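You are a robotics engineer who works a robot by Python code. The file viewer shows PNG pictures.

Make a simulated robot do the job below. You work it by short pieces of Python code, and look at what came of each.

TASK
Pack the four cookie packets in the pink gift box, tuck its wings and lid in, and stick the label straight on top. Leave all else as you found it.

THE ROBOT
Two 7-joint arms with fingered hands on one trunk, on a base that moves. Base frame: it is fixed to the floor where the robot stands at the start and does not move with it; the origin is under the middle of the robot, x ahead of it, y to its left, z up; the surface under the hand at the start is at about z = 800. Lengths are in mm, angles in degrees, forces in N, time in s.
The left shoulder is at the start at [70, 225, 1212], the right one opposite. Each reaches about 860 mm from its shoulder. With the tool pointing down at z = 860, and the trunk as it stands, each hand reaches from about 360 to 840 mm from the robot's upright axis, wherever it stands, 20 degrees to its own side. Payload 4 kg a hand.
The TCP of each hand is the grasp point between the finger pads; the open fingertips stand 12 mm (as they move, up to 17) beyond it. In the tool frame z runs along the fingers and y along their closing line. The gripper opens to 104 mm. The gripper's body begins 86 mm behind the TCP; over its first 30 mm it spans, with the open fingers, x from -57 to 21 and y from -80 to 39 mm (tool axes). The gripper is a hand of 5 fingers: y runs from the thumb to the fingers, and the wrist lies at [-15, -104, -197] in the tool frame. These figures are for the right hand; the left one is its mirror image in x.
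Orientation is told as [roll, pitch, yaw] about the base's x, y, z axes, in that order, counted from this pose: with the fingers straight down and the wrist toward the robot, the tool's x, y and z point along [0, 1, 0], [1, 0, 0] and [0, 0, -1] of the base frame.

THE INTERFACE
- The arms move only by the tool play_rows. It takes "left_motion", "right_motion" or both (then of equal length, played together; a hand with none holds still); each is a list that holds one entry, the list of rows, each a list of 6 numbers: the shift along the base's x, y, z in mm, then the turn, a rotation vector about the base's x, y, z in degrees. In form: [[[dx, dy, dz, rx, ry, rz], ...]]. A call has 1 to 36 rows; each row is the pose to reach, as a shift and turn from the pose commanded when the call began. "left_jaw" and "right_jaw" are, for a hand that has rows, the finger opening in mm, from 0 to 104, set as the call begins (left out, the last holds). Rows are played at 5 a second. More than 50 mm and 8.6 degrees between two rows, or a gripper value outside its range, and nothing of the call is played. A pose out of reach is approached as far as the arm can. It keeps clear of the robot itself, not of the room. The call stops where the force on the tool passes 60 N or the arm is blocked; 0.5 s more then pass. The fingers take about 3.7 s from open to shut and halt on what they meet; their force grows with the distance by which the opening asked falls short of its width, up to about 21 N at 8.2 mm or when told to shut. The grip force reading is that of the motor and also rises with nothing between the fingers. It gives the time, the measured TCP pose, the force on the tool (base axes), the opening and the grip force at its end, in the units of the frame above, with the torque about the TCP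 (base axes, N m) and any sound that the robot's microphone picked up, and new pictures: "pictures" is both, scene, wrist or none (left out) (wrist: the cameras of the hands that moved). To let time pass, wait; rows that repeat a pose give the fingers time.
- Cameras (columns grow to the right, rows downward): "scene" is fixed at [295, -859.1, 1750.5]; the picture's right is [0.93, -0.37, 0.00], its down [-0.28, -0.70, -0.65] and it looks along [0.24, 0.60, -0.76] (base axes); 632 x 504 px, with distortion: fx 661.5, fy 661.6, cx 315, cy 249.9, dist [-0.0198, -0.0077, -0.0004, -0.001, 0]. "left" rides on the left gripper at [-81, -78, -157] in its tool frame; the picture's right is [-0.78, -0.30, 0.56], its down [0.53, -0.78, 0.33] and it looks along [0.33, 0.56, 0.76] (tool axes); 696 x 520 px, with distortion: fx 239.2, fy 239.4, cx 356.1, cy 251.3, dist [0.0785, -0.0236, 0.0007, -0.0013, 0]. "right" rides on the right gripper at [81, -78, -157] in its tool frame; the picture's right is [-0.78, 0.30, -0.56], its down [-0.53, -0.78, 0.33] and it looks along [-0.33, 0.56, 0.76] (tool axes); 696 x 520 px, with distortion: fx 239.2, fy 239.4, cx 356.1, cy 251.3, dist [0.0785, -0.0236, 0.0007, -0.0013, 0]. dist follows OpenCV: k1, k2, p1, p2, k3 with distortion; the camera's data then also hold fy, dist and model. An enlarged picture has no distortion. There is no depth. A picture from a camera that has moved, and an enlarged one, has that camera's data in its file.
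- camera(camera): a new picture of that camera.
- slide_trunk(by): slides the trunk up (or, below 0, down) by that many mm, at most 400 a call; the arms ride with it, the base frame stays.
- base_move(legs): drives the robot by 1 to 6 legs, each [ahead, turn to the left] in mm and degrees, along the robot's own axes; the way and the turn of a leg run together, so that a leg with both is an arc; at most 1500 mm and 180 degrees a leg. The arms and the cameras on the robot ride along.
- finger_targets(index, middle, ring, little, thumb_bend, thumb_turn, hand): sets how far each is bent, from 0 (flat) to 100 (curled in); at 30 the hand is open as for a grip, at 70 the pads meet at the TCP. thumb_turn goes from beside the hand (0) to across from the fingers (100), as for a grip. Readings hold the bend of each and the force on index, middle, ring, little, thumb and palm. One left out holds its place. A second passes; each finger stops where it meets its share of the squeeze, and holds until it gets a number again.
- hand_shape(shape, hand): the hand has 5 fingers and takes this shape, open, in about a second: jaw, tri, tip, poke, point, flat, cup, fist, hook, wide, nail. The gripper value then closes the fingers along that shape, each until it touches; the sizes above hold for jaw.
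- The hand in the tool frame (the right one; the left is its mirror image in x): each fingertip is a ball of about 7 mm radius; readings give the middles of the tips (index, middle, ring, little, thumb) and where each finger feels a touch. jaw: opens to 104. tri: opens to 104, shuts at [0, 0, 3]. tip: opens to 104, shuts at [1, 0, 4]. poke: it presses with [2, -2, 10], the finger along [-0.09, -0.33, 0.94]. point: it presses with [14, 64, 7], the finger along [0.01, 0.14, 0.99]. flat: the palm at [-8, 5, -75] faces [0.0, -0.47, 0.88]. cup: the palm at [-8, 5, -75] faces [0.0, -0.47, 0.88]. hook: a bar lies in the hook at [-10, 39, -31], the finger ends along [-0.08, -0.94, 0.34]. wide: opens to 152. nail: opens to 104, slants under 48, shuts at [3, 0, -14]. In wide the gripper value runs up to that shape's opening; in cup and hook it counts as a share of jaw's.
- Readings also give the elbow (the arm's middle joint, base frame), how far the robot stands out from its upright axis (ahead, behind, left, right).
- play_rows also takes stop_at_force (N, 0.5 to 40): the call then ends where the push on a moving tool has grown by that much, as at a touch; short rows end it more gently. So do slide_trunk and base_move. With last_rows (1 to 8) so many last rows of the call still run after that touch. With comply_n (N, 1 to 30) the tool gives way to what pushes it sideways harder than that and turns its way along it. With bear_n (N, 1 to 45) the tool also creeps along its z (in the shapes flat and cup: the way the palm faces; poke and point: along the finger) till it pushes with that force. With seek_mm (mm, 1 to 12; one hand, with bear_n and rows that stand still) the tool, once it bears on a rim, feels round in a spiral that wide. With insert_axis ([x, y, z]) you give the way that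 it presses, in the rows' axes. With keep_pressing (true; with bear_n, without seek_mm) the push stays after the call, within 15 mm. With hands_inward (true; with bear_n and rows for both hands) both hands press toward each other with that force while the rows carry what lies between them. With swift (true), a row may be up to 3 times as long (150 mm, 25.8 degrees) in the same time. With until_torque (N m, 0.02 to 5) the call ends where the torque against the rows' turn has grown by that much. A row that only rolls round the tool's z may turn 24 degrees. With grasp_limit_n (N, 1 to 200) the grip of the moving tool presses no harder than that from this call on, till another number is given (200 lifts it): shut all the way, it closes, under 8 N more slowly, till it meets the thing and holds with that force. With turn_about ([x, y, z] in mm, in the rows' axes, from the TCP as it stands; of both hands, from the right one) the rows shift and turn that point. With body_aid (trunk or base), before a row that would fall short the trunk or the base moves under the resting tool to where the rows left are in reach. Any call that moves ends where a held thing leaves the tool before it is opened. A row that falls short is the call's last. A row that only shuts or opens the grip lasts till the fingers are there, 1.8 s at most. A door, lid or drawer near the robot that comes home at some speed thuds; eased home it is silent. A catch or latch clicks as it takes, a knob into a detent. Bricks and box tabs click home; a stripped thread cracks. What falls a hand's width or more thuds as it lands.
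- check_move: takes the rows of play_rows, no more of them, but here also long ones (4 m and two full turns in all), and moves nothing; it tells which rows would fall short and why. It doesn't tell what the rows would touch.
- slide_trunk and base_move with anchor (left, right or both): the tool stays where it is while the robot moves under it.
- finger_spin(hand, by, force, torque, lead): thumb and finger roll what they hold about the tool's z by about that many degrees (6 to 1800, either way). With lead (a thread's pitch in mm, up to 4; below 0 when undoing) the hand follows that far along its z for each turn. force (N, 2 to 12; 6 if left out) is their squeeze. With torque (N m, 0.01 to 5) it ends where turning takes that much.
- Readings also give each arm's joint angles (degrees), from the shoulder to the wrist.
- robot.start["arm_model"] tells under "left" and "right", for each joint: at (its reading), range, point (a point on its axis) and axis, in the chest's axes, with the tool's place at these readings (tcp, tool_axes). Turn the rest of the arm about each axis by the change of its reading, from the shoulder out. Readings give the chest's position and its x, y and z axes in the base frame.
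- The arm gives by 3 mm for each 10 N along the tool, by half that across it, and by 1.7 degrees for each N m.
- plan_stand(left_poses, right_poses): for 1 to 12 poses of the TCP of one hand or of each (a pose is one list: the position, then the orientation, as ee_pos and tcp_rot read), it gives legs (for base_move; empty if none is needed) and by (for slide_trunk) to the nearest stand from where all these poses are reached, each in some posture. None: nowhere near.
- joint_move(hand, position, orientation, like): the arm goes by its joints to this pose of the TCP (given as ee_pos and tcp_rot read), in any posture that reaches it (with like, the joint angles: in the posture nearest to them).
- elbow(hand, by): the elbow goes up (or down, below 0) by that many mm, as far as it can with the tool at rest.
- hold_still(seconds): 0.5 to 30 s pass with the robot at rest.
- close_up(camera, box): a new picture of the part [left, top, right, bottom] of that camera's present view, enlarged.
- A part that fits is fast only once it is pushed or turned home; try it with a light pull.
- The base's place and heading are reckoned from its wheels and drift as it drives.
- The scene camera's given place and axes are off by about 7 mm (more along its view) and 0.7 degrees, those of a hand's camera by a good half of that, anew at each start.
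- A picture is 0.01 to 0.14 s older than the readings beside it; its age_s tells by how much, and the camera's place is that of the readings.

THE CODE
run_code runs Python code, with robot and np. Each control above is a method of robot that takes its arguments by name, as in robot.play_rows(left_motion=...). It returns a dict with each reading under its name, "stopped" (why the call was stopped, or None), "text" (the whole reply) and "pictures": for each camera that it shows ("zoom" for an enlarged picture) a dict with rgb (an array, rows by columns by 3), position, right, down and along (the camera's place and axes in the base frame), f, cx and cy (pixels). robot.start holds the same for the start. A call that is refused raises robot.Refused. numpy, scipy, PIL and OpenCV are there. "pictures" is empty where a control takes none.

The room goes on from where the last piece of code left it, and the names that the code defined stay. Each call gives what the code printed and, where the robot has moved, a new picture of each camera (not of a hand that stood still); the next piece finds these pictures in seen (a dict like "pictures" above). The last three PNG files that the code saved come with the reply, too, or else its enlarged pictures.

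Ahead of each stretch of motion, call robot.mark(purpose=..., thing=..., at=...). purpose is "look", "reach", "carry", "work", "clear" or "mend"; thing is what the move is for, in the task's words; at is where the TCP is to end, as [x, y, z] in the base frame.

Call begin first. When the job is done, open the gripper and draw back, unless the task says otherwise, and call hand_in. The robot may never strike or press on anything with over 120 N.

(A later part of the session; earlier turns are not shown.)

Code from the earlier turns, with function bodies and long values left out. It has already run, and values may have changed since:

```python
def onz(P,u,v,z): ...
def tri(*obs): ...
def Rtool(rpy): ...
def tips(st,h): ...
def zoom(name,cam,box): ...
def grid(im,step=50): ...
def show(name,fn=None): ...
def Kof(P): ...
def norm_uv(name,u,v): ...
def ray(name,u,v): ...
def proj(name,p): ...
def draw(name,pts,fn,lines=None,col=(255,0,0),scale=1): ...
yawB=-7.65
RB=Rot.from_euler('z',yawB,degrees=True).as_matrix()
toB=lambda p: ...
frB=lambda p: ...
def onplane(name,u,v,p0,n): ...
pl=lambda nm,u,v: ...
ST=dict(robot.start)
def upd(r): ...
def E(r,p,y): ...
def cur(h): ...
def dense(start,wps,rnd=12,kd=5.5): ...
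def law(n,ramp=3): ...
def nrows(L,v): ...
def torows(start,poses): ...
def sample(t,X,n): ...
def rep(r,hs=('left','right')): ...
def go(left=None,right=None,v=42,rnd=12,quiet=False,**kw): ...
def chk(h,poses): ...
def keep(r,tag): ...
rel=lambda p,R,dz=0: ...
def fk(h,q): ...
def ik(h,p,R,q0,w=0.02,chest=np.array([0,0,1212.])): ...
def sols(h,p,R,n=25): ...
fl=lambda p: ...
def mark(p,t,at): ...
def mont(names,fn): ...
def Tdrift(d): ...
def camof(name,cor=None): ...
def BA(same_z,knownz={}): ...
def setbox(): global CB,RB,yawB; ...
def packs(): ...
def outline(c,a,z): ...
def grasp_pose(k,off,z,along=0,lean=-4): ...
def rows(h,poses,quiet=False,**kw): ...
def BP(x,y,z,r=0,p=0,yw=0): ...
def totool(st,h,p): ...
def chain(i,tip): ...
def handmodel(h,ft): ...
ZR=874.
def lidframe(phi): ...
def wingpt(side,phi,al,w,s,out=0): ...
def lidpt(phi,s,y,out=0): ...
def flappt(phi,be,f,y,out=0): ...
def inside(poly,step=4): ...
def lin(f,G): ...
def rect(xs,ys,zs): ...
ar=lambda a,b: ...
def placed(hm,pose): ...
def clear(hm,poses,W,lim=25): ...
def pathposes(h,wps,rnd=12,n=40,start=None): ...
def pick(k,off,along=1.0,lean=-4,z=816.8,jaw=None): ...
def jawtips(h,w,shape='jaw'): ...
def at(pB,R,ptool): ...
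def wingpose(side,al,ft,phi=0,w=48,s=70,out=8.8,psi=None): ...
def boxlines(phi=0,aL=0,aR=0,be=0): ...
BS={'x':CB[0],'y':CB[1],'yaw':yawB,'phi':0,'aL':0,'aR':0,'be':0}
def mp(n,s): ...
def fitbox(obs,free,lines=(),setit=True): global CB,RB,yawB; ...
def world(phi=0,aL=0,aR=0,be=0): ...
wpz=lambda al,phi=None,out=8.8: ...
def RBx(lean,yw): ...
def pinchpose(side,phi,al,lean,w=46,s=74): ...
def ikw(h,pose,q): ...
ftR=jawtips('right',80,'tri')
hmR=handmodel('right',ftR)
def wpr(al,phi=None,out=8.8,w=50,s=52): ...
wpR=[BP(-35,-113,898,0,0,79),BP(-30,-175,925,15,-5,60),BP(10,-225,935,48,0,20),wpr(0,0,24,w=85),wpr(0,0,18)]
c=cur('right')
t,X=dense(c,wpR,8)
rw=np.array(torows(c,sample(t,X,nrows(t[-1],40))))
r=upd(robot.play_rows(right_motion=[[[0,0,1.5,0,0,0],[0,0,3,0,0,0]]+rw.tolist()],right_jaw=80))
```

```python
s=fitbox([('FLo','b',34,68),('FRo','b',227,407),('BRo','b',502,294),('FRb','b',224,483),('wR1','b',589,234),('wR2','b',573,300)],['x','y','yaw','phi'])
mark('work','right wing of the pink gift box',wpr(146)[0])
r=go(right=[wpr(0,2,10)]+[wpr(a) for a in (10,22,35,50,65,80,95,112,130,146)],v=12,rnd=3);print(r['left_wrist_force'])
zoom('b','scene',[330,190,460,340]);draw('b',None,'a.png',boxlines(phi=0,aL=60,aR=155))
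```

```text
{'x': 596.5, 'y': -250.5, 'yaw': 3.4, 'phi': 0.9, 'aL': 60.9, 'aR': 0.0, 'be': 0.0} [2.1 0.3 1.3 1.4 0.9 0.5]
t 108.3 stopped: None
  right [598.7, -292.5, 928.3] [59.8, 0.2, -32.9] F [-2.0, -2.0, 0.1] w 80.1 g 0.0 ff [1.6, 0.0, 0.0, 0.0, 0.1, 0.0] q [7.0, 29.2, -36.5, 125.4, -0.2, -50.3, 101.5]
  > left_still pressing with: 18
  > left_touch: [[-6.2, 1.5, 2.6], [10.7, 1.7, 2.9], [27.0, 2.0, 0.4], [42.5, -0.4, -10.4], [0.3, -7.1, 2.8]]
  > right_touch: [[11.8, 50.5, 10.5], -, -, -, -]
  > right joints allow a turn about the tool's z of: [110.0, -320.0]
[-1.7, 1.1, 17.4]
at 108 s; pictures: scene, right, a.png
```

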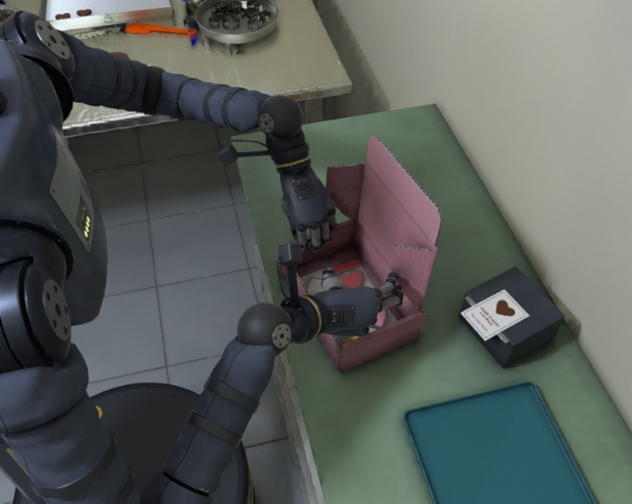

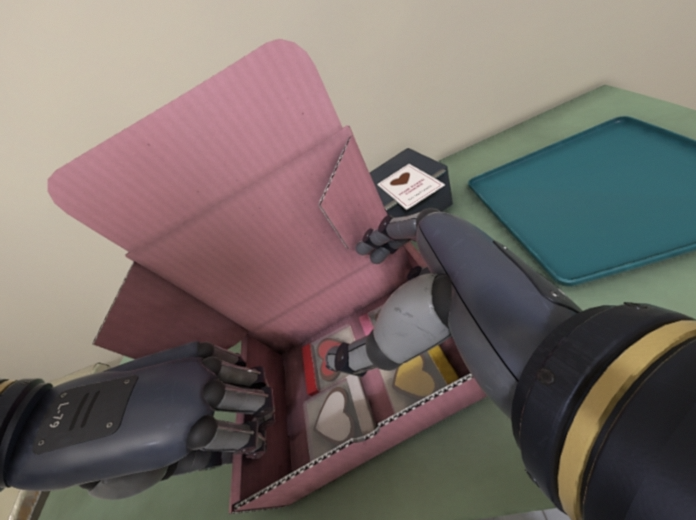

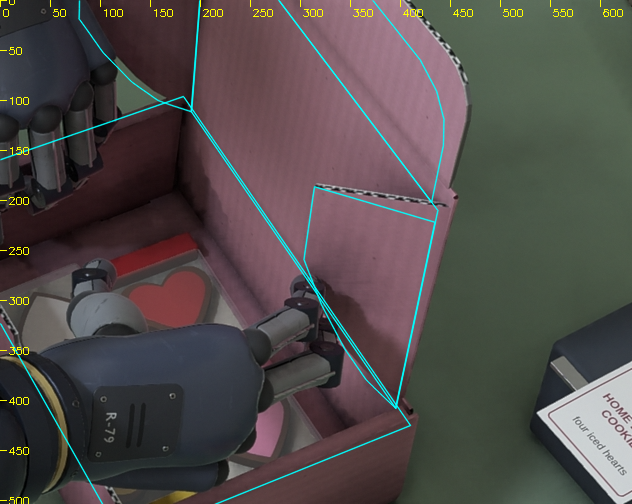

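```python
keep(seen,'8')
s=fitbox([('BRo','b',419,413),('FRo','scene8',341,346.5),('FLo','scene8',280,245.5),('wR1o','b',314,187),('wR0m','b',446,204),('cR','b',456,197),('wR1m','right8',320,203),('wL1','right8',95,343),('cL','right8',127,255)],['x','y','yaw','phi','aR','aL'])
print(toB(tips(ST,'right')))
```

```text
{'x': 601.6, 'y': -247.9, 'yaw': 4.0, 'phi': -1.5, 'aL': 55.6, 'aR': 145.8, 'be': 0.0} [0.5 2.5 3.5 1.  2.5 1.1 0.7 0.3 3.2]
[[ 36.3 -65.4 933.8]
 [ 31.5 -73.6 919.3]
 [-48.2 -88.4 935.3]
 [-55.1 -96.9 927.3]
 [-43.2 -13.5 926.7]]
at 108 s; pictures: none, as the robot has not moved
```

```python
c=cur('right')
r=go(right=[(c[0]+RB@np.array([8,5,0.]),c[1]),wpr(125),wpr(100),(wpr(85)[0]+RB@np.array([-10,0,10.]),wpr(85)[1]),BP(-50,-105,1010,35,-10,-5),BP(-25,-65,1085,10,-18,0)],v=24,rnd=2)
zoom('b','scene',[300,130,470,350]);draw('b',None,'a.png',boxlines(phi=0,aL=58,aR=90));show('b','b.png')
```

```text
t 113.7 stopped: None
  right [583.5, -314.7, 1082.5] [10.2, -18.0, 4.1] F [1.0, 0.3, 0.1] w 81.0 g 0.0 ff [0.0, 0.0, 0.1, 0.0, 0.0, 0.1] q [67.7, 42.9, -61.5, 135.5, 38.0, -83.3, 71.4]
  > left_still pressing with: 18
  > left_touch: [[-6.4, 1.7, 3.0], [10.4, 2.4, 3.1], [27.0, 1.7, -0.2], [42.5, 0.9, -9.4], [-0.1, -7.0, 2.2]]
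  > right joints allow a turn about the tool's z of: [90.0, -240.0]
at 114 s; pictures: scene, right, a.png, b.png
```

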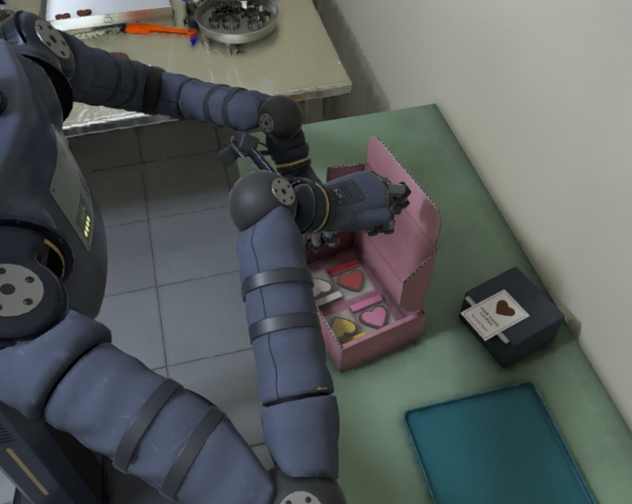

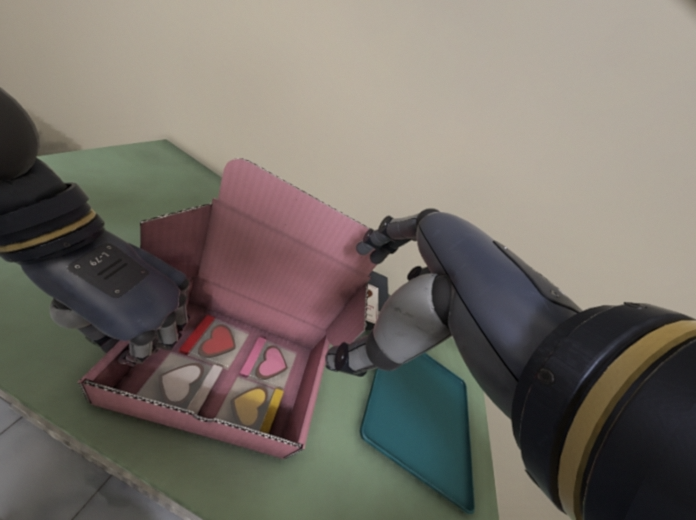

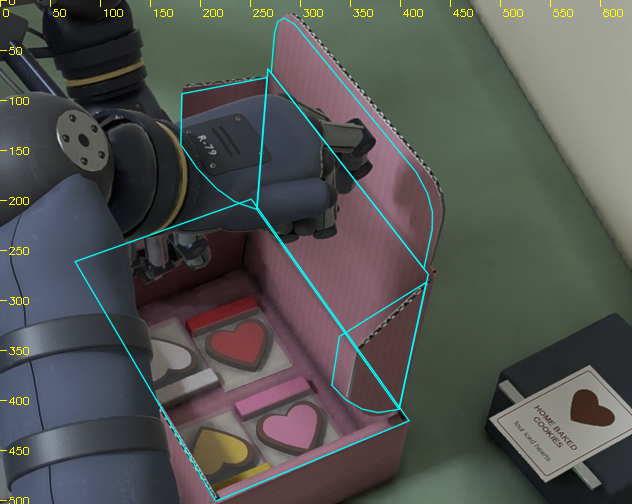

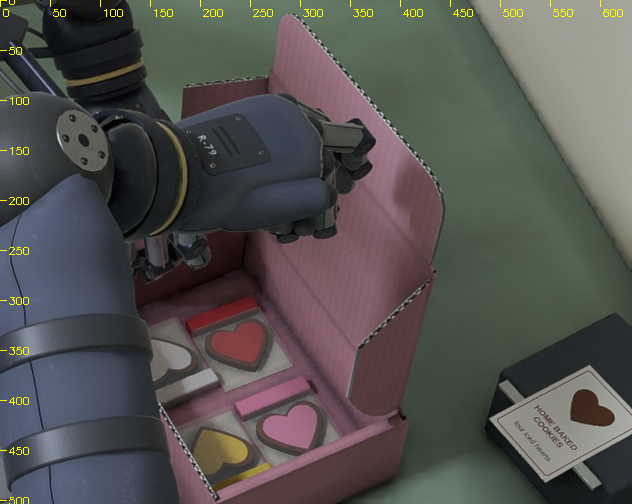

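```python
keep(seen,'9')
s=fitbox([('BRo','b',408,418),('FRo','scene9',342,347),('wR1m','b',359,349),('wR2m','b',351,399),('wR0m','b',429,281),('cR','b',435,271),('wL1','b',184,88),('wL0','b',269,80),('wL1m','right9',141,222),('wL0m','right9',212,204),('FLo','right9',81,381),('FRo','right9',303,448)],['x','y','yaw','phi','aR','aL'],lines=[('flap','b',370,92)])
def flappose(th,be,f=14,y=-30,phi=0): return frB(flappt(phi,be,f,y)),E(0,-th,yawB)
h0=handmodel('right',jawtips('right',2))
for th in (10,20,30,40):
    print(th,clear(h0,[flappose(th,0)],world(0,56,75,0)))
seq=[BP(45,-35,1112,0,-18,0),BP(72,-30,1095,0,-18,0),flappose(18,0)]+[flappose(t,t-28) for t in (40,60,80,95)]
chk('right',seq)
q=np.array(ST['right_joint angles'])
hmLs=handmodel('left',ST['left_fingertips']);PL=placed(hmLs,cur('left'))
def hh(hm,ps):
    P=placed(hm,ps);D=np.linalg.norm(P[:,None]-PL[None],axis=2)-hm[0][:,3][:,None]-hmLs[0][:,3][None];i,j=np.unravel_index(D.argmin(),D.shape);return round(D.min()),str(hm[1][i]),str(hmLs[1][j])
for ps,be in zip(seq,[0,0,0,12,32,52,67]):
    q,e,pts=ikw('right',ps,q);print(q,round(e,1),toB(pts[3]),toB(pts[5]),hh(h0,ps),clear(h0,[ps],world(0,56,75,be)))
```

```text
{'x': 600.9, 'y': -249.2, 'yaw': 4.6, 'phi': -1.5, 'aL': 52.8, 'aR': 75.3, 'be': 0.0} [1.5 3.1 0.7 0.7 2.  0.8 0.4 2.3 0.4 0.9 2.3 0.9 4.8]
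10 {'lid': (3.8, 'thumb2', 0), 'flap': (-1.8, 'little1', 0)}
20 {'lid': (2.2, 'thumb2', 0), 'flap': (-8.6, 'little1', 0)}
30 {'lid': (0.6, 'thumb2', 0), 'flap': (-7.6, 'little2', 0)}
40 {'lid': (-1.0, 'thumb2', 0), 'flap': (-9.2, 'index0', 0)}
every row is in reach
right fingertips at the last pose, as now bent (base frame): [[663.0, -265.0, 1072.0], [664.0, -282.0, 1072.0], [610.0, -303.0, 1013.0], [606.0, -315.0, 1012.0], [670.0, -273.0, 977.0]]
[ 77.9  27.8 -66.8 119.3  36.3 -91.2  65.8] 0.0 [-202.5 -328.1 1159.8] [-115.2  -50.  1267.3] (179, 'thumb2', 'little0') {}
[ 76.7  25.9 -68.6 113.8  33.7 -87.   64.5] 0.0 [-197.3 -318.8 1152.1] [ -88.2  -45.  1250.3] (169, 'thumb2', 'little0') {'flap': (3.1, 'thumb2', 0)}
[ 70.5  27.  -73.1 113.6  26.  -81.9  67. ] 0.0 [-209.5 -321.8 1119.3] [ -86.4  -45.  1188.3] (129, 'thumb1', 'little0') {'lid': (2.5, 'thumb2', 0), 'flap': (-7.8, 'little1', 0)}
[ 61.6  30.9 -79.3 121.2  -7.2 -76.2  77.8] 0.0 [-240.4 -335.1 1079. ] [-135.8  -45.  1116.7] (116, 'cam', 'cam') {'lid': (0.9, 'thumb2', 0), 'flap': (-7.6, 'little1', 0)}
[ 54.5  32.2 -86.6 118.7 -40.8 -72.9  91.7] 0.0 [-264.2 -336.3 1047.8] [-156.6  -45.  1039.1] (89, 'cam', 'palm') {'lid': (0.9, 'thumb2', 0), 'flap': (-7.6, 'little1', 0)}
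[ 51.7  29.9 -94.3 107.5 -70.2 -77.8 109.2] 0.0 [-267.  -323.7 1030.2] [-149.6  -45.   959.1] (48, 'cam', 'palm') {'lid': (0.6, 'thumb2', 0), 'flap': (-7.6, 'little1', 0)}
[ 50.7  25.4 -98.1  94.4 -86.5 -86.4 120.4] 0.0 [-257.9 -301.8 1018.6] [-126.4  -45.   903.3] (27, 'cam', 'index0') {'walls': (21.1, 'wrist', 0), 'lid': (0.3, 'thumb2', 0), 'flap': (-7.6, 'little1', 0)}
at 114 s; pictures: scene
```

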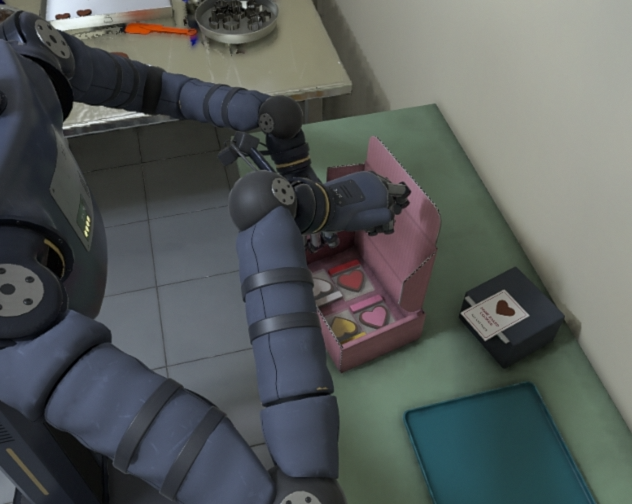

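```python
mark('reach','lid flap of the pink gift box',flappose(15,0,phi=-1.5)[0])
r=upd(robot.hand_shape(shape='jaw',hand='right'))
wp=[BP(30,-38,1108,0,-17,0),BP(76,-30,1108,0,-16,0),BP(79,-30,1075,0,-15,0),flappose(14,0,15,phi=-1.5)]
for w in (104,50,36): print(w,clear(handmodel('right',jawtips('right',w)),pathposes('right',wp,8),world(-1.5,54,75,0)))
r=go(right=wp,right_jaw=34,v=24,rnd=8)
r=upd(robot.play_rows(right_motion=[[[0]*6]],right_jaw=0,grasp_limit_n=12));rep(r,['right'])
```

```text
104 {'flap': (17.6, 'little0', 39)}
50 {'lid': (22.3, 'thumb2', 39), 'flap': (14.4, 'little1', 39)}
36 {'lid': (16.0, 'thumb2', 39), 'flap': (10.1, 'little1', 39)}
t 117.5 stopped: None
  right [681.8, -273.0, 1032.9] [-0.2, -14.0, 4.7] F [-0.2, 0.7, -0.9] w 33.7 g 0.2 ff [0.0, 0.0, 0.0, 0.0, 0.1, 0.1] q [71.7, 25.6, -71.5, 110.6, 31.3, -83.4, 64.1]
  > left_still pressing with: 18
  > left_touch: [[-6.3, 3.3, 3.1], [10.4, 2.5, 2.5], [27.3, 2.1, 0.0], [41.6, 0.3, -10.3], [0.0, -6.3, 2.7]]
  > right joints allow a turn about the tool's z of: [110.0, -220.0]
t 119.4 stopped: None
  right [681.5, -272.8, 1033.2] [-0.3, -14.0, 4.9] F [-0.4, -0.4, 0.5] w 0.3 g 12.0 ff [5.1, 1.6, 3.3, 1.5, 12.1, 0.0] q [71.8, 25.6, -71.5, 110.5, 31.5, -83.3, 63.8]
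  > left_mean force: [-2.0, 1.3, 17.49]
  > left_still pressing with: 18
  > left_touch: [[-5.9, 3.4, 2.6], [11.1, 2.1, 2.8], [27.7, 1.5, -1.1], [42.2, -0.4, -10.1], [0.4, -7.2, 3.3]]
  > right_mean force: [0.07, -0.19, 0.22]
  > right_touch: [[6.4, -1.6, 3.1], [-10.9, -1.5, 0.7], [-27.4, -1.7, -0.2], [-42.6, 0.6, -12.2], [0.3, -5.8, 3.7]]
  > right joints allow a turn about the tool's z of: [110.0, -220.0]
at 119 s; pictures: scene, right
```

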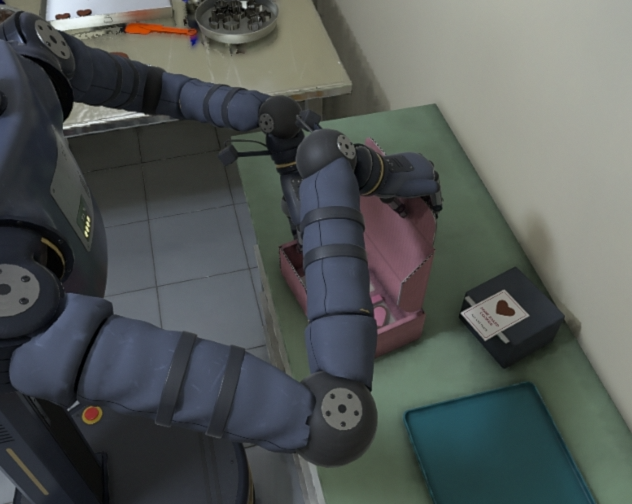

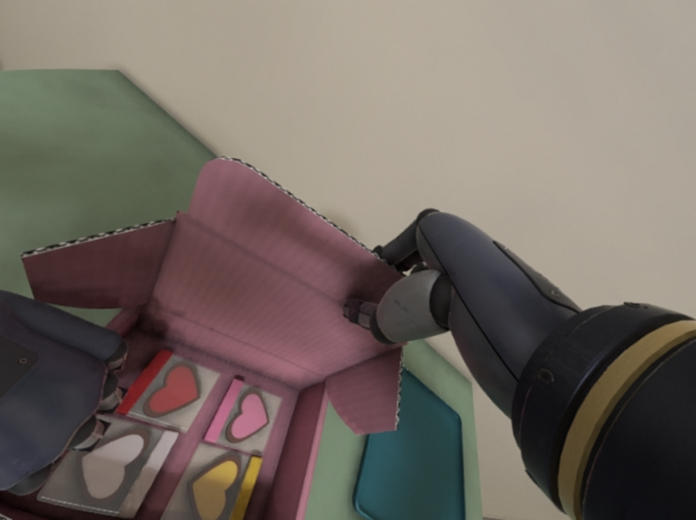

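```python
def twist(th,be,phi): return at(flappt(phi,be,12,-30),E(0,-th,yawB),[0,-3.5,3])
mark('work','lid flap of the pink gift box',twist(90,70,0)[0])
r=go(right=[twist(30,10,0),twist(50,29,0),twist(68,47,0)],v=30,rnd=2);print(r['right_moment'])
zoom('b','scene',[320,130,470,300]);draw('b',None,'a.png',boxlines(phi=0,aL=54,aR=75,be=47))
```

```text
t 122.5 stopped: None
  right [664.9, -273.6, 1031.6] [0.3, -67.5, 4.5] F [-1.6, 1.5, -0.1] w 0.3 g 12.6 ff [8.1, 0.4, 2.2, 1.4, 15.8, 0.0] q [51.5, 32.1, -87.9, 116.4, -53.1, -72.7, 96.9]
  > left_still pressing with: 18
  > left_touch: [[-6.1, 3.4, 3.4], [11.5, 2.4, 2.8], [26.8, 2.3, -0.3], [42.1, -0.4, -10.6], [0.1, -6.7, 3.1]]
  > right_touch: [[6.7, 1.1, -14.3], [-11.0, -2.9, 0.7], [-27.6, -3.0, -0.7], [-42.8, 1.2, -13.0], [0.5, -7.8, 4.0]]
  > right joints allow a turn about the tool's z of: [110.0, -130.0]
[-0.08, 0.3, 0.04]
at 122 s; pictures: scene, right, a.png
```

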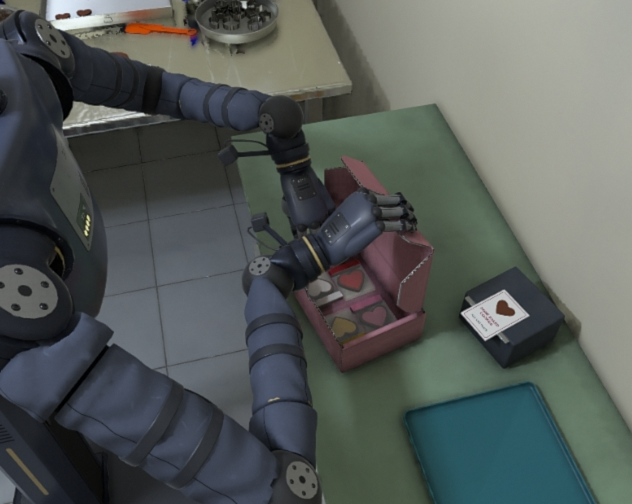

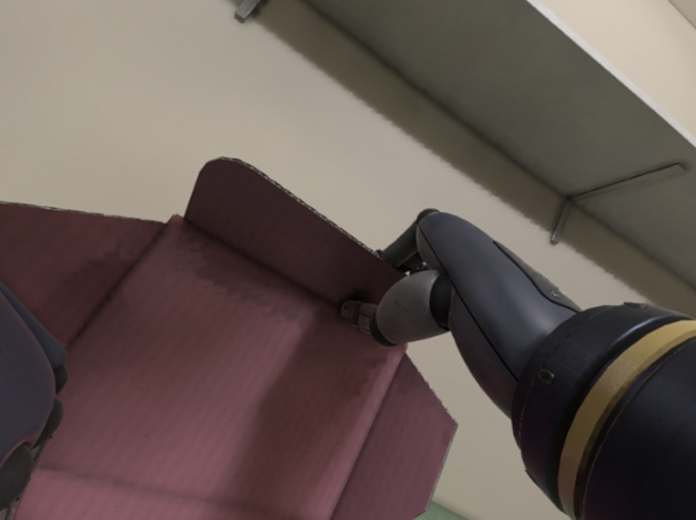

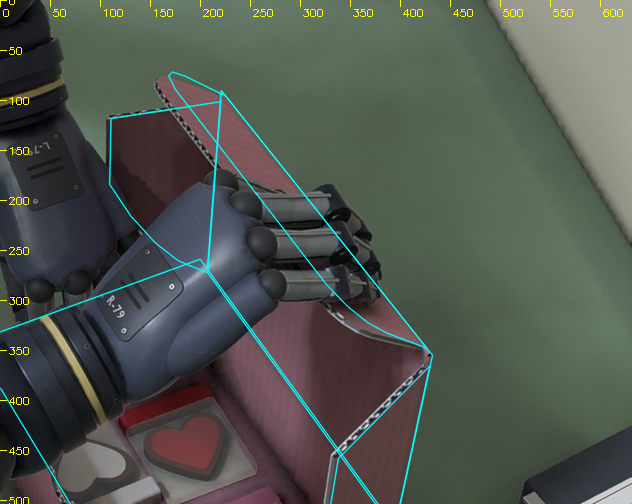

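```python
r=go(right=[twist(82,67,0),twist(96,83,0)],v=30,rnd=2);print(r['right_moment'],r['right_fingertips'])
keep(robot.camera(camera='right'),'10')
zoom('b','scene',[320,130,470,300]);draw('b',None,'a.png',boxlines(phi=0,aL=54,aR=75,be=83))
```

```text
t 124.4 stopped: None
  right [661.2, -274.6, 1024.4] [179.4, -84.1, -175.2] F [-0.6, 1.9, -0.5] w 0.3 g 12.0 ff [8.6, 1.0, 2.4, 1.0, 15.0, 0.1] q [46.8, 25.6, -93.4, 94.2, -90.5, -83.8, 120.2]
  > left_still pressing with: 18
  > left_touch: [[-6.5, 2.8, 2.5], [10.7, 1.9, 3.2], [27.3, 2.3, -0.3], [41.6, -0.1, -10.9], [0.1, -7.1, 2.8]]
  > right_touch: [[6.8, 0.6, -14.2], [-10.1, -4.6, 1.1], [-27.3, -3.2, -1.9], [-43.3, -1.0, -13.1], [0.4, -8.1, 3.6]]
  > right joints allow a turn about the tool's z of: [110.0, -220.0]
[-0.07, 0.24, 0.04] [[5.1, 2.1, 3.4], [-10.2, 0.8, 3.3], [-27.3, 1.7, 0.5], [-42.8, 4.8, -12.0], [0.5, -11.2, 3.0]]
at 124 s; pictures: scene, right, a.png
```

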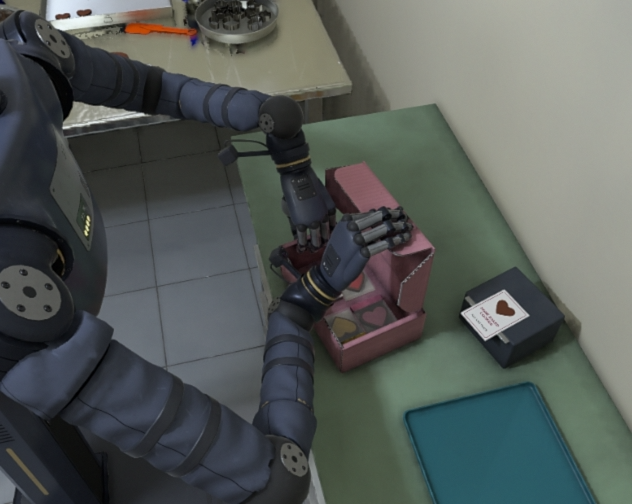

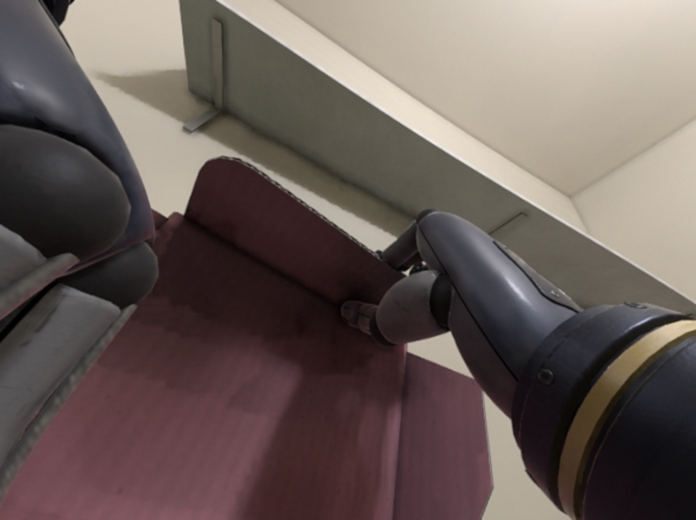

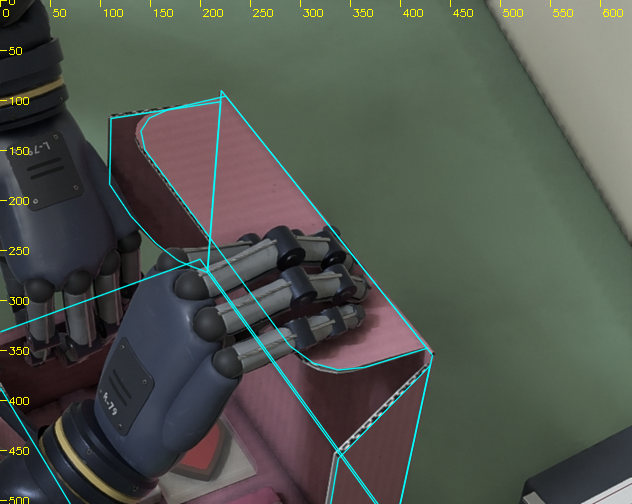

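```python
def fpush(th,be,f,w,phi=0,y=-30,out=8.6): return at(flappt(phi,be,f,y,out),E(0,-th,yawB),[0,7+w/2,4])
WJ=64
ps=[];ws=[];bs=[]
for i in range(1,19):
    w=min(WJ,max(0,28*(0.2*i-0.05)))-6*max(0,1-i/3);u=min(1,i/10);u=u*u*(3-2*u)
    be=np.interp(i,[0,4,11,17,18],[83,74,76,110,112]);ps.append(fpush(96-28*u,be,12+38*u,w,out=8.6 if i>2 else 7));ws.append(max(w,0));bs.append(be)
PL=placed(hmLs,cur('left'))
for i in (0,2,4,7,10,14,17):
    h=handmodel('right',jawtips('right',ws[i]));print(i,toB(ps[i][0]),hh(h,ps[i]),clear(h,[ps[i]],world(0,54,75,bs[i]),15))
print(toB(cur('right')[0]))
```

```text
0 [  58.7  -30.  1020.6] (29, 'cam', 'index0') {'lid': (2.4, 'thumb2', 0), 'flap': (-6.7, 'little1', 0)}
2 [  52.2  -30.  1017.5] (43, 'cam', 'index0') {'lid': (9.7, 'thumb2', 0), 'flap': (-2.9, 'little1', 0)}
4 [  39.5  -30.  1016.1] (64, 'cam', 'palm') {'flap': (-0.6, 'little2', 0)}
7 [  18.3  -30.  1013.3] (95, 'thumb1', 'middle0') {'flap': (0.2, 'index2', 0)}
10 [   9.8  -30.  1006.5] (92, 'thumb1', 'middle0') {'flap': (0.2, 'index2', 0)}
14 [  4.8 -30.  985.3] (88, 'thumb1', 'middle0') {'flap': (0.3, 'middle2', 0)}
17 [  5.9 -30.  973.6] (86, 'thumb1', 'middle0') {'flap': (0.3, 'middle2', 0)}
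[  58.1  -30.1 1024.4]
at 124 s; pictures: none, as the robot has not moved
```

```python
ps2=[(p+[0,0,3*max(0,1-i/6)],R) for i,(p,R) in enumerate(ps)]
mark('work','lid flap of the pink gift box',ps2[-1][0])
r=rows('right',ps2,right_jaw=WJ);print(r['right_moment'],toB(tips(ST,'right')))
zoom('b','scene',[320,130,470,300]);draw('b',None,'a.png',boxlines(phi=0,aL=54,aR=75,be=112))
```

```text
t 128.5 stopped: None
  right [609.3, -279.6, 976.2] [0.9, -69.3, 3.7] F [-0.3, 0.2, 6.4] w 63.4 g 0.0 ff [2.9, 3.3, 0.0, 0.0, 0.0, 0.0] q [42.5, 34.1, -93.1, 116.7, -67.4, -77.3, 101.9]
  > left_still pressing with: 18
  > left_touch: [[-5.9, 2.5, 3.0], [11.7, 2.7, 3.1], [27.2, 1.7, -0.1], [41.9, 0.2, -9.7], [0.5, -6.8, 3.2]]
  > right_touch: [[6.8, 35.4, 7.8], [-12.5, 37.5, 9.3], -, -, -]
  > right joints allow a turn about the tool's z of: [130.0, -190.0]
[0.0, -0.17, 0.04] [[  23.9  -25.  1012.1]
 [  24.5  -42.2 1012.1]
 [  19.4  -59.1 1012.8]
 [   9.9  -72.9 1018.2]
 [  -6.1  -30.3  938.1]]
at 129 s; pictures: scene, right, a.png
```

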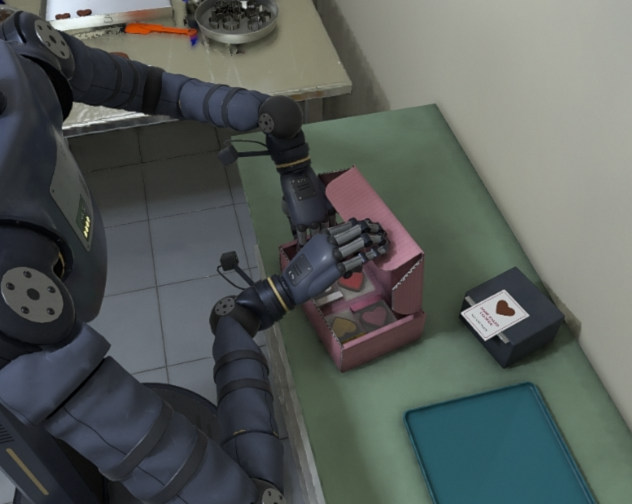

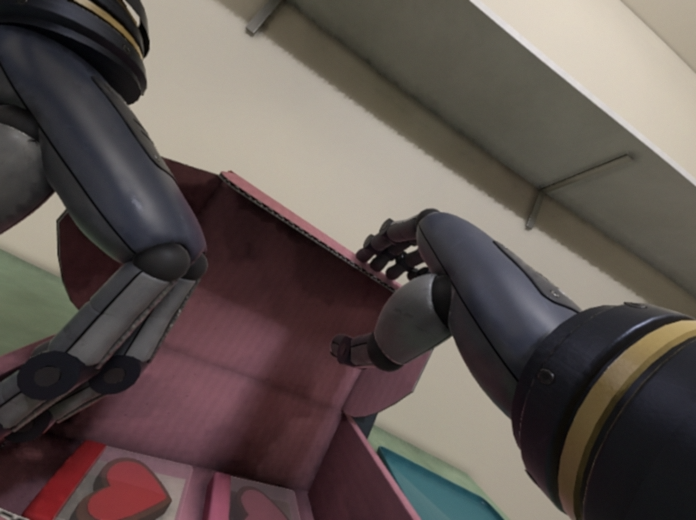

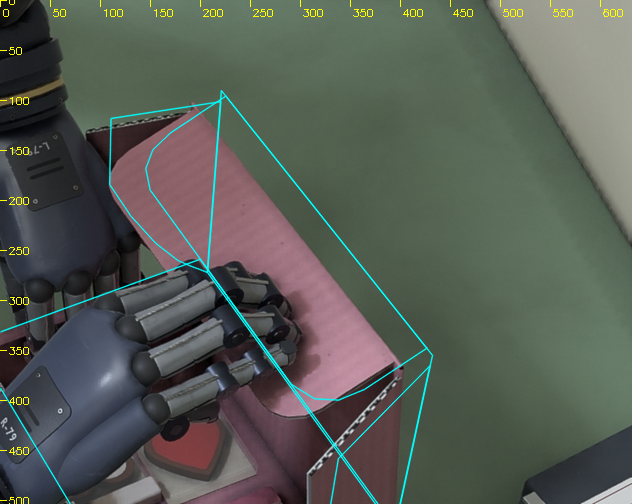

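```python
ftR=jawtips('right',104);hmR=handmodel('right',ftR)
def Rside(p,l=0,yw=90): return E(0,0,yawB)*E(0,l,0)*E(0,0,yw)*E(0,-p,0)
def rpush(phi,al,out=8.6,w=46,s=92): return at(wingpt(-1,phi,al,w,s,out),Rside(40,-phi*0.4,88),ftR[0])
c=cur('right')
wp=[(c[0]+RB@np.array([-4,0,35.]),c[1]),(c[0]+RB@np.array([-38,-15,55.]),E(0,-62,yawB+8)),(frB([-45,-130,1000]),Rside(50,0,50)),(frB([10,-190,950]),Rside(40,0,84)),rpush(0,75,14)]
PP=pathposes('right',wp,10)
print(toB(wp[-1][0]),clear(hmR,PP[9:],world(0,54,75,52)),min(hh(hmR,p)[0] for p in PP))
for ph in (0,20,40): print(clear(hmR,[rpush(ph,94)],world(ph,92,94,52)))
chk('right',wp+[rpush(0,94),rpush(20,94),rpush(40,94)])
```

```text
[  37.3 -177.5  930.4] {'lid': (19.8, 'ring2', 30), 'wingR': (5.5, 'index2', 30), 'flap': (17.9, 'middle2', 4)} 86
{'lid': (6.1, 'ring2', 0), 'wingR': (-1.1, 'middle2', 0)}
{'lid': (6.1, 'ring2', 0), 'wingR': (-1.0, 'middle2', 0)}
{'lid': (7.6, 'ring2', 0), 'wingR': (-1.0, 'middle2', 0)}
every row is in reach
right fingertips at the last pose, as now bent (base frame): [[594.0, -374.0, 898.0], [610.0, -373.0, 904.0], [626.0, -375.0, 911.0], [637.0, -381.0, 925.0], [616.0, -434.0, 852.0]]
at 129 s; pictures: scene
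```

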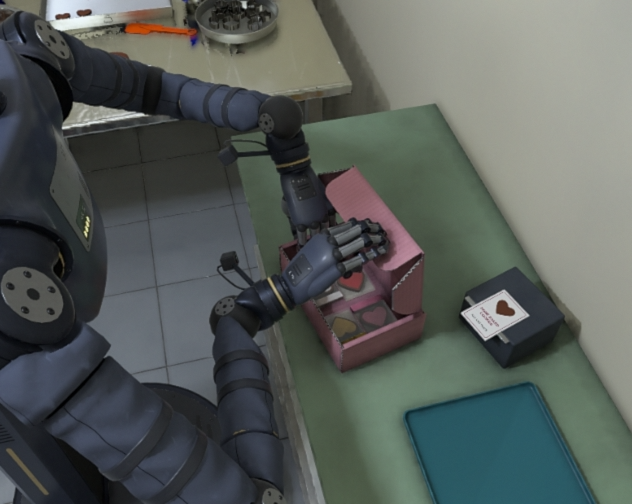

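```python
def rpush(phi,al,out=8.6,w=47,s=92): return at(wingpt(-1,phi,al,w,s,out),Rside(40,-phi*0.3,70),ftR[0])
wp=[(c[0]+RB@np.array([-4,0,35.]),c[1]),(c[0]+RB@np.array([-38,-15,55.]),E(0,-62,yawB+8)),(frB([-55,-130,1000]),Rside(50,0,40)),(frB([-15,-185,950]),Rside(40,0,66)),rpush(0,75,16)]
PP=pathposes('right',wp,10);print(clear(hmR,PP[9:],world(0,54,75,52)))
for ph in (0,20,40): print(clear(hmR,[rpush(ph,94)],world(ph,92,94,52)))
mark('reach','right wing of the pink gift box',wp[-1][0])
r=go(right=wp,right_jaw=104,rnd=10,v=36)
zoom('b','scene',[290,130,470,375]);draw('b',None,'a.png',boxlines(phi=0,aL=54,aR=72,be=52));show('b','b.png')
```

```text
{'wingR': (6.6, 'index2', 27), 'flap': (21.2, 'middle2', 4)}
{'lid': (15.3, 'ring2', 0), 'wingR': (0.1, 'index2', 0)}
{'lid': (15.5, 'ring2', 0), 'wingR': (0.1, 'index2', 0)}
{'lid': (16.9, 'ring2', 0), 'wingR': (0.1, 'index2', 0)}
t 133.4 stopped: None
  right [638.7, -425.5, 927.1] [0.0, -39.3, 74.8] F [-0.2, -0.8, -0.3] w 93.5 g 0.1 ff [0.0, 0.0, 0.1, 0.0, 0.1, 0.1] q [38.6, 42.8, -39.0, 74.8, -51.1, 68.1, 95.4]
  > left_still pressing with: 18
  > left_touch: [[-6.3, 3.3, 2.4], [10.9, 2.0, 2.9], [27.4, 2.1, 0.0], [41.1, 0.1, -10.5], [0.2, -7.6, 3.7]]
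  > right joints allow a turn about the tool's z of: [50.0, -290.0]
at 134 s; pictures: scene, right, a.png, b.png
```

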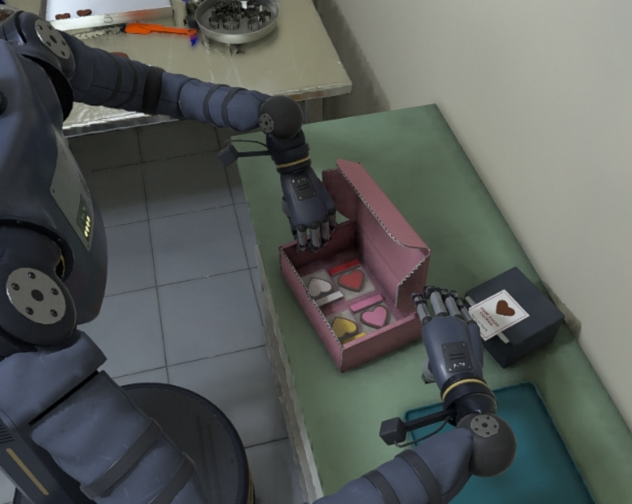

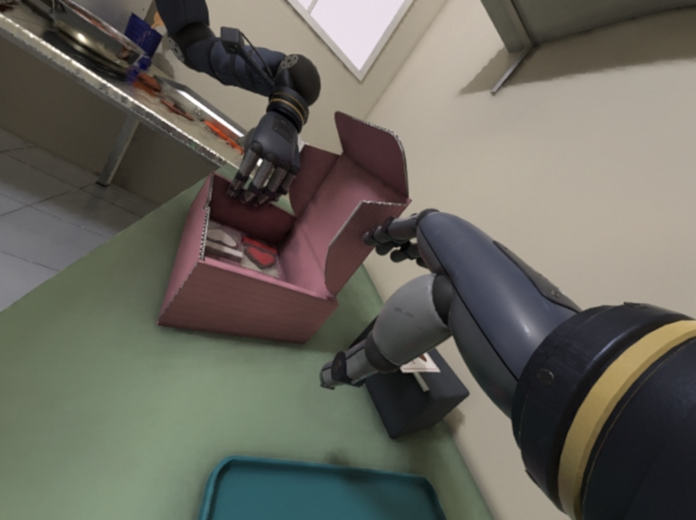

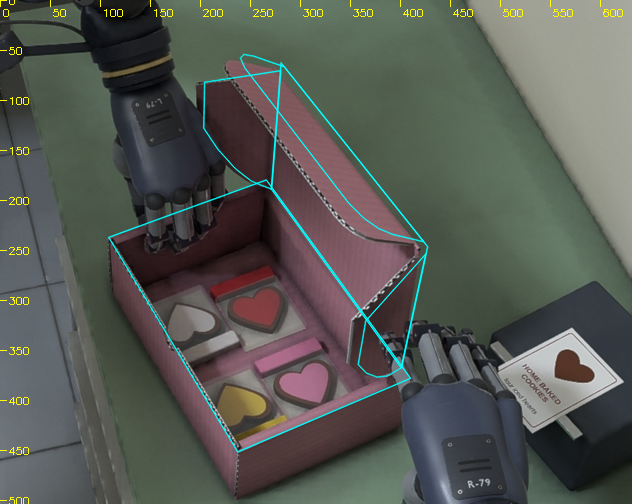

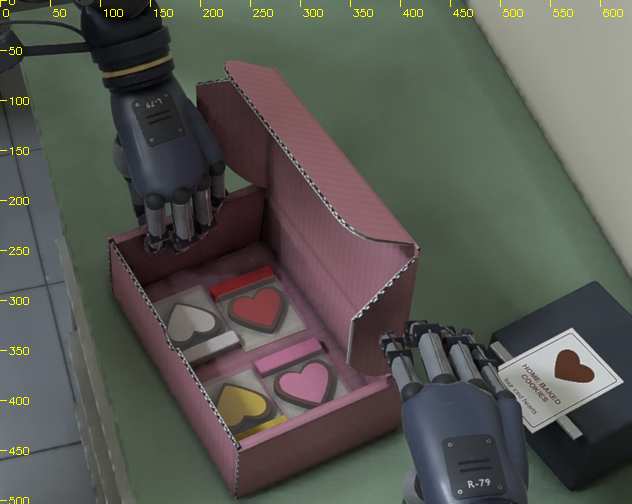

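```python
keep(seen,'11')
s=fitbox([('FLo','b',110,239),('FRo','b',238,452),('FRb','b',236,498),('wR1m','b',354,320),('wR2m','b',348,362),('wR0m','b',415,253),('cR','b',419,248),('wL1m','b',197,84),('FRo','right11',201,262),('BRo','right11',339,305),('cR','right11',411,200),('wR1m','right11',360,201),('wL1m','right11',306,145)],['x','y','yaw','phi','aR','aL','be'],lines=[('flap','b',285,155)])
print(ST['right_fingertips'],toB(tips(ST,'right')),toB(cur('left')[0]))
ph=BS['phi']
wpL=[(frB([-38,112,900]),RBx(3,-90)),(frB([-36,118,935]),RBx(25,-90)),(frB([-5,124,948]),RBx(44,-90)),(frB(wingpt(1,ph,90,45,76,18)),RBx(45,-90))]
h=handmodel('left',jawtips('left',64))
print(clear(h,pathposes('left',wpL,8)[4:],world(ph,BS['aL'],BS['aR'],BS['be'])))
h0=handmodel('left',jawtips('left',3))
for p_,l in [(0,45),(20,41),(40,37),(44,36)]: print(clear(h0,[pinchpose(1,p_,92,l,45,76)],world(p_,92,93,BS['be'])))
```

```text
{'x': 601.2, 'y': -249.5, 'yaw': 4.8, 'phi': 3.2, 'aL': 51.3, 'aR': 77.9, 'be': 57.4} [2.6 1.2 1.8 1.6 0.1 2.5 0.8 0.5 1.4 2.8 2.9 1.9 0.9 0. ]
[[5.7, 58.8, 2.2], [-11.4, 58.6, 4.1], [-28.2, 60.0, 1.5], [-42.2, 56.7, -18.7], [0.7, -58.5, 1.5]] [[  33.3 -132.5  962.6]
 [  49.7 -137.4  961. ]
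 [  65.3 -143.7  963.9]
 [  73.2 -162.9  977.5]
 [   6.8 -220.   888.9]] [-35.5 109.2 863. ]
{'walls': (23.2, 'index2', 0), 'lid': (15.5, 'little2', 35), 'wingL': (11.4, 'thumb2', 33), 'flap': (7.9, 'little0', 35)}
{'lid': (15.0, 'little2', 0), 'wingL': (0.1, 'index2', 0), 'flap': (9.5, 'palm', 0)}
{'lid': (12.4, 'little2', 0), 'wingL': (0.0, 'index2', 0), 'flap': (3.2, 'palm', 0)}
{'walls': (17.8, 'index2', 0), 'lid': (9.9, 'little2', 0), 'wingL': (0.0, 'index2', 0), 'flap': (-2.7, 'palm', 0)}
{'walls': (13.0, 'index2', 0), 'lid': (9.3, 'little2', 0), 'wingL': (0.0, 'index2', 0), 'flap': (-4.1, 'palm', 0), 'table': (17.7, 'cam', 0)}
at 134 s; pictures: none, as the robot has not moved
```

```python
wpL=[(frB([-38,111,900]),RBx(3,-90)),(frB([-38,118,932]),RBx(27,-90)),(frB([-8,124,943]),RBx(46,-90)),(frB(wingpt(1,ph,90,46,74,18)),RBx(47,-90))]
mark('reach','left wing of the pink gift box',wpL[-1][0])
c=cur('left');t,X=dense(c,wpL,8);rw=np.array(torows(c,sample(t,X,nrows(t[-1],32))));rw[:,2]+=6
r=upd(robot.play_rows(left_motion=[[[0,0,3,0,0,0],[0,0,6,0,0,0]]+rw.tolist()],left_jaw=62));rep(r);print(toB(cur('left')[0]),toB(wpL[-1][0]),toB(tips(ST,'left')))
zoom('b','scene',[290,130,470,375]);draw('b',tips(ST,'left'),'a.png',boxlines(ph,BS['aL'],BS['aR'],BS['be']))
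```

```text
t 138.4 stopped: None
  left [612.0, -122.4, 943.2] [46.4, -0.4, -84.7] F [-0.8, -0.4, 0.0] w 61.6 g 0.0 ff [0.1, 0.1, 0.0, 0.0, 0.0, 0.0] q [24.1, 47.6, -43.9, 134.2, 24.2, -58.5, -25.6]
  right [639.3, -425.8, 927.3] [0.0, -39.3, 74.8] F [0.4, 0.2, -0.1] w 93.5 g 0.0 ff [0.0, 0.1, 0.0, 0.1, 0.0, 0.0] q [38.6, 42.9, -38.9, 74.9, -51.1, 68.0, 95.5]
  > left joints allow a turn about the tool's z of: [240.0, -80.0]
[ 21.3 125.7 943.2] [ 23.7 122.8 945.3] [[ 20.8  87.4 937.1]
 [ 32.2  88.6 947.8]
 [ 41.6  88.3 964.1]
 [ 42.7  85.3 982.5]
 [ 23.6 165.2 940.8]]
at 139 s; pictures: scene, left, a.png
```

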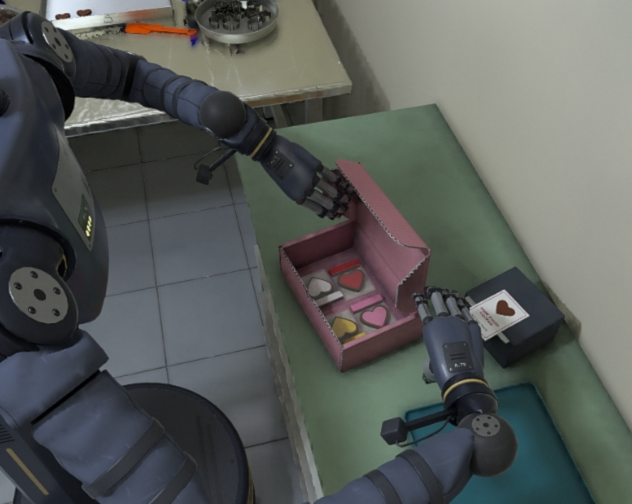

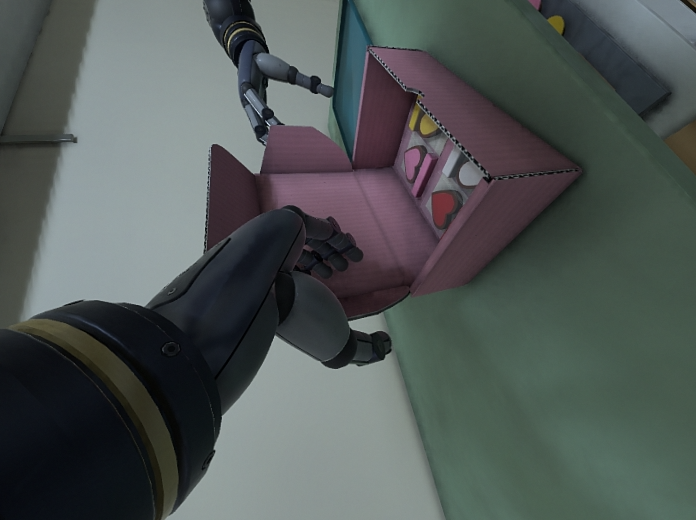

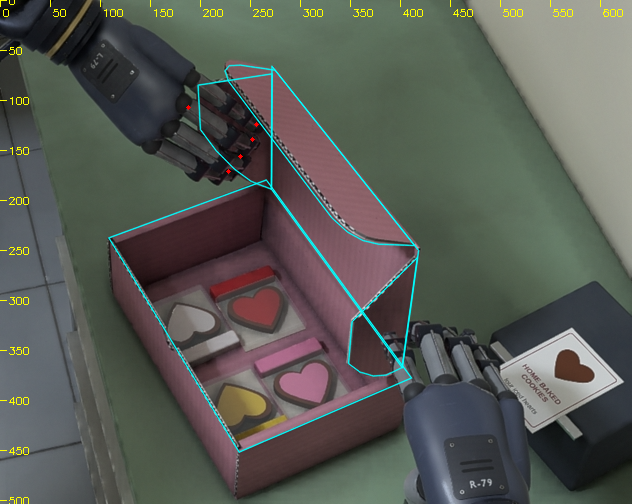

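```python
def lpinch(phi,w=43,s=74,lean=47):
    p,R=pinchpose(1,phi,92,lean,w,s);return p-RB[:,1]*3.2,R
mark('work','wings of the pink gift box',lpinch(ph)[0])
cL,cR=cur('left'),cur('right');n=11
a=sample(*dense(cL,[(frB([27,121,945]),cL[1]),lpinch(ph)],2),n);b=sample(*dense(cR,[rpush(ph,80),rpush(ph,95)],2),n)
r=upd(robot.play_rows(left_motion=[torows(cL,a)],right_motion=[torows(cR,b)],left_jaw=0,grasp_limit_n=12));rep(r);print(r['left_moment'])
zoom('b','scene',[290,130,470,375]);draw('b',None,'a.png',boxlines(ph,92,95,BS['be']))
```

```text
t 142.9 stopped: None
  left [618.6, -146.3, 944.9] [49.9, -0.1, -83.2] F [-1.5, 0.0, 1.4] w 0.5 g 11.8 ff [7.1, 0.5, 2.2, 0.0, 10.0, 0.0] q [25.0, 41.1, -46.6, 132.7, 15.7, -62.2, -25.1]
  right [624.4, -403.1, 927.9] [-1.5, -40.2, 75.7] F [0.4, -1.5, -0.3] w 93.2 g 0.1 ff [0.6, 0.1, 0.0, 0.0, 0.1, 0.0] q [35.1, 44.1, -38.6, 82.0, -51.2, 63.2, 96.2]
  > left_touch: [[-5.2, -7.4, 3.3], [11.0, -6.0, 3.5], [27.6, -4.4, 0.8], -, [-0.8, -9.6, 1.6]]
  > right_touch: [[9.4, 63.3, 8.7], -, -, -, -]
  > left joints allow a turn about the tool's z of: [240.0, -80.0]
  > right joints allow a turn about the tool's z of: [50.0, -300.0]
[0.03, 0.01, -0.02]
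at 143 s; pictures: scene, right, left, a.png
```

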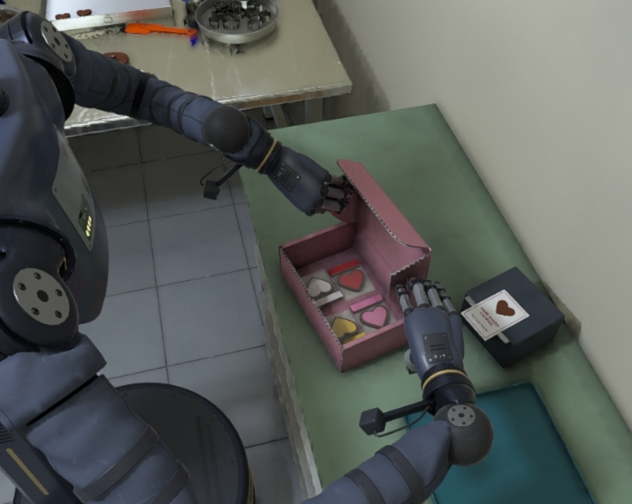

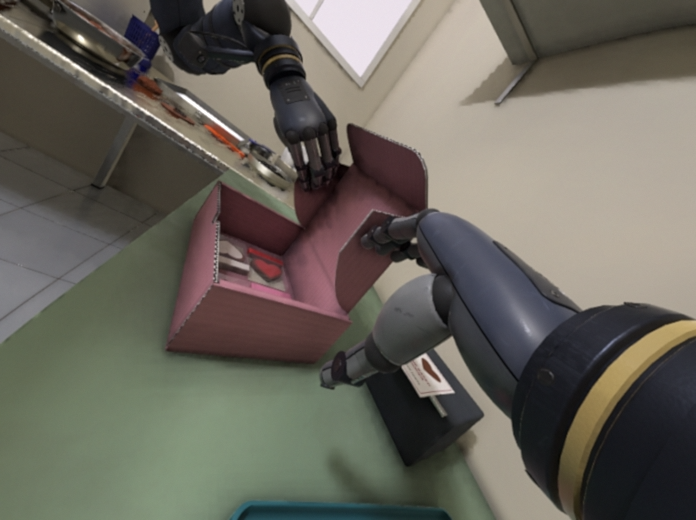

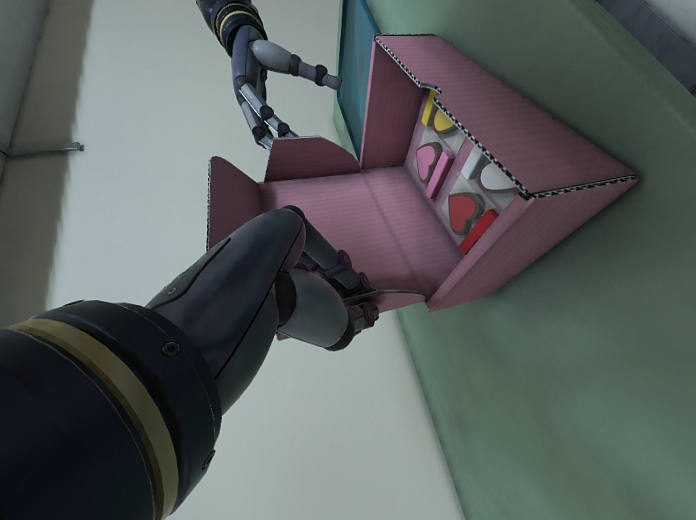

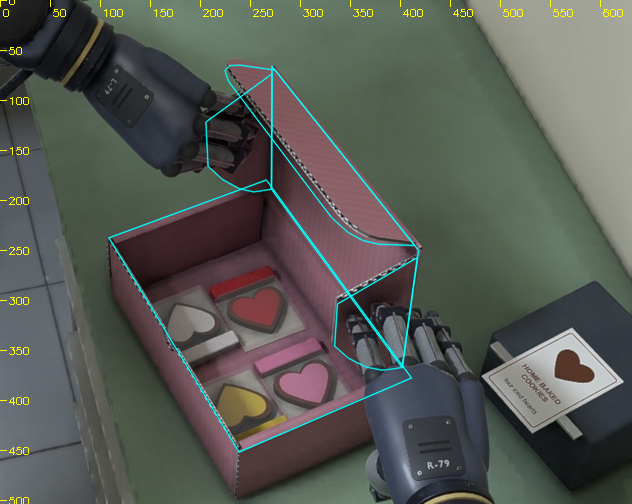

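```python
print(toB(cur('left')[0]),toB(tips(ST,'left')))
zoom('a','left',[320,150,560,350]);draw('a',None,'a.png',boxlines(ph,84,95,BS['be'])+[[frB([-70,107.8,ZR]),frB([70,107.8,ZR])]]);show('a','b.png')
```

```text
[ 25.9 101.4 944.9] [[ 23.3 104.5 939.6]
 [ 34.5 101.1 951.8]
 [ 45.5 101.  965. ]
 [ 44.2  99.7 985.1]
 [ 27.2 116.3 943.9]]
at 145 s; pictures: a.png, b.png
```

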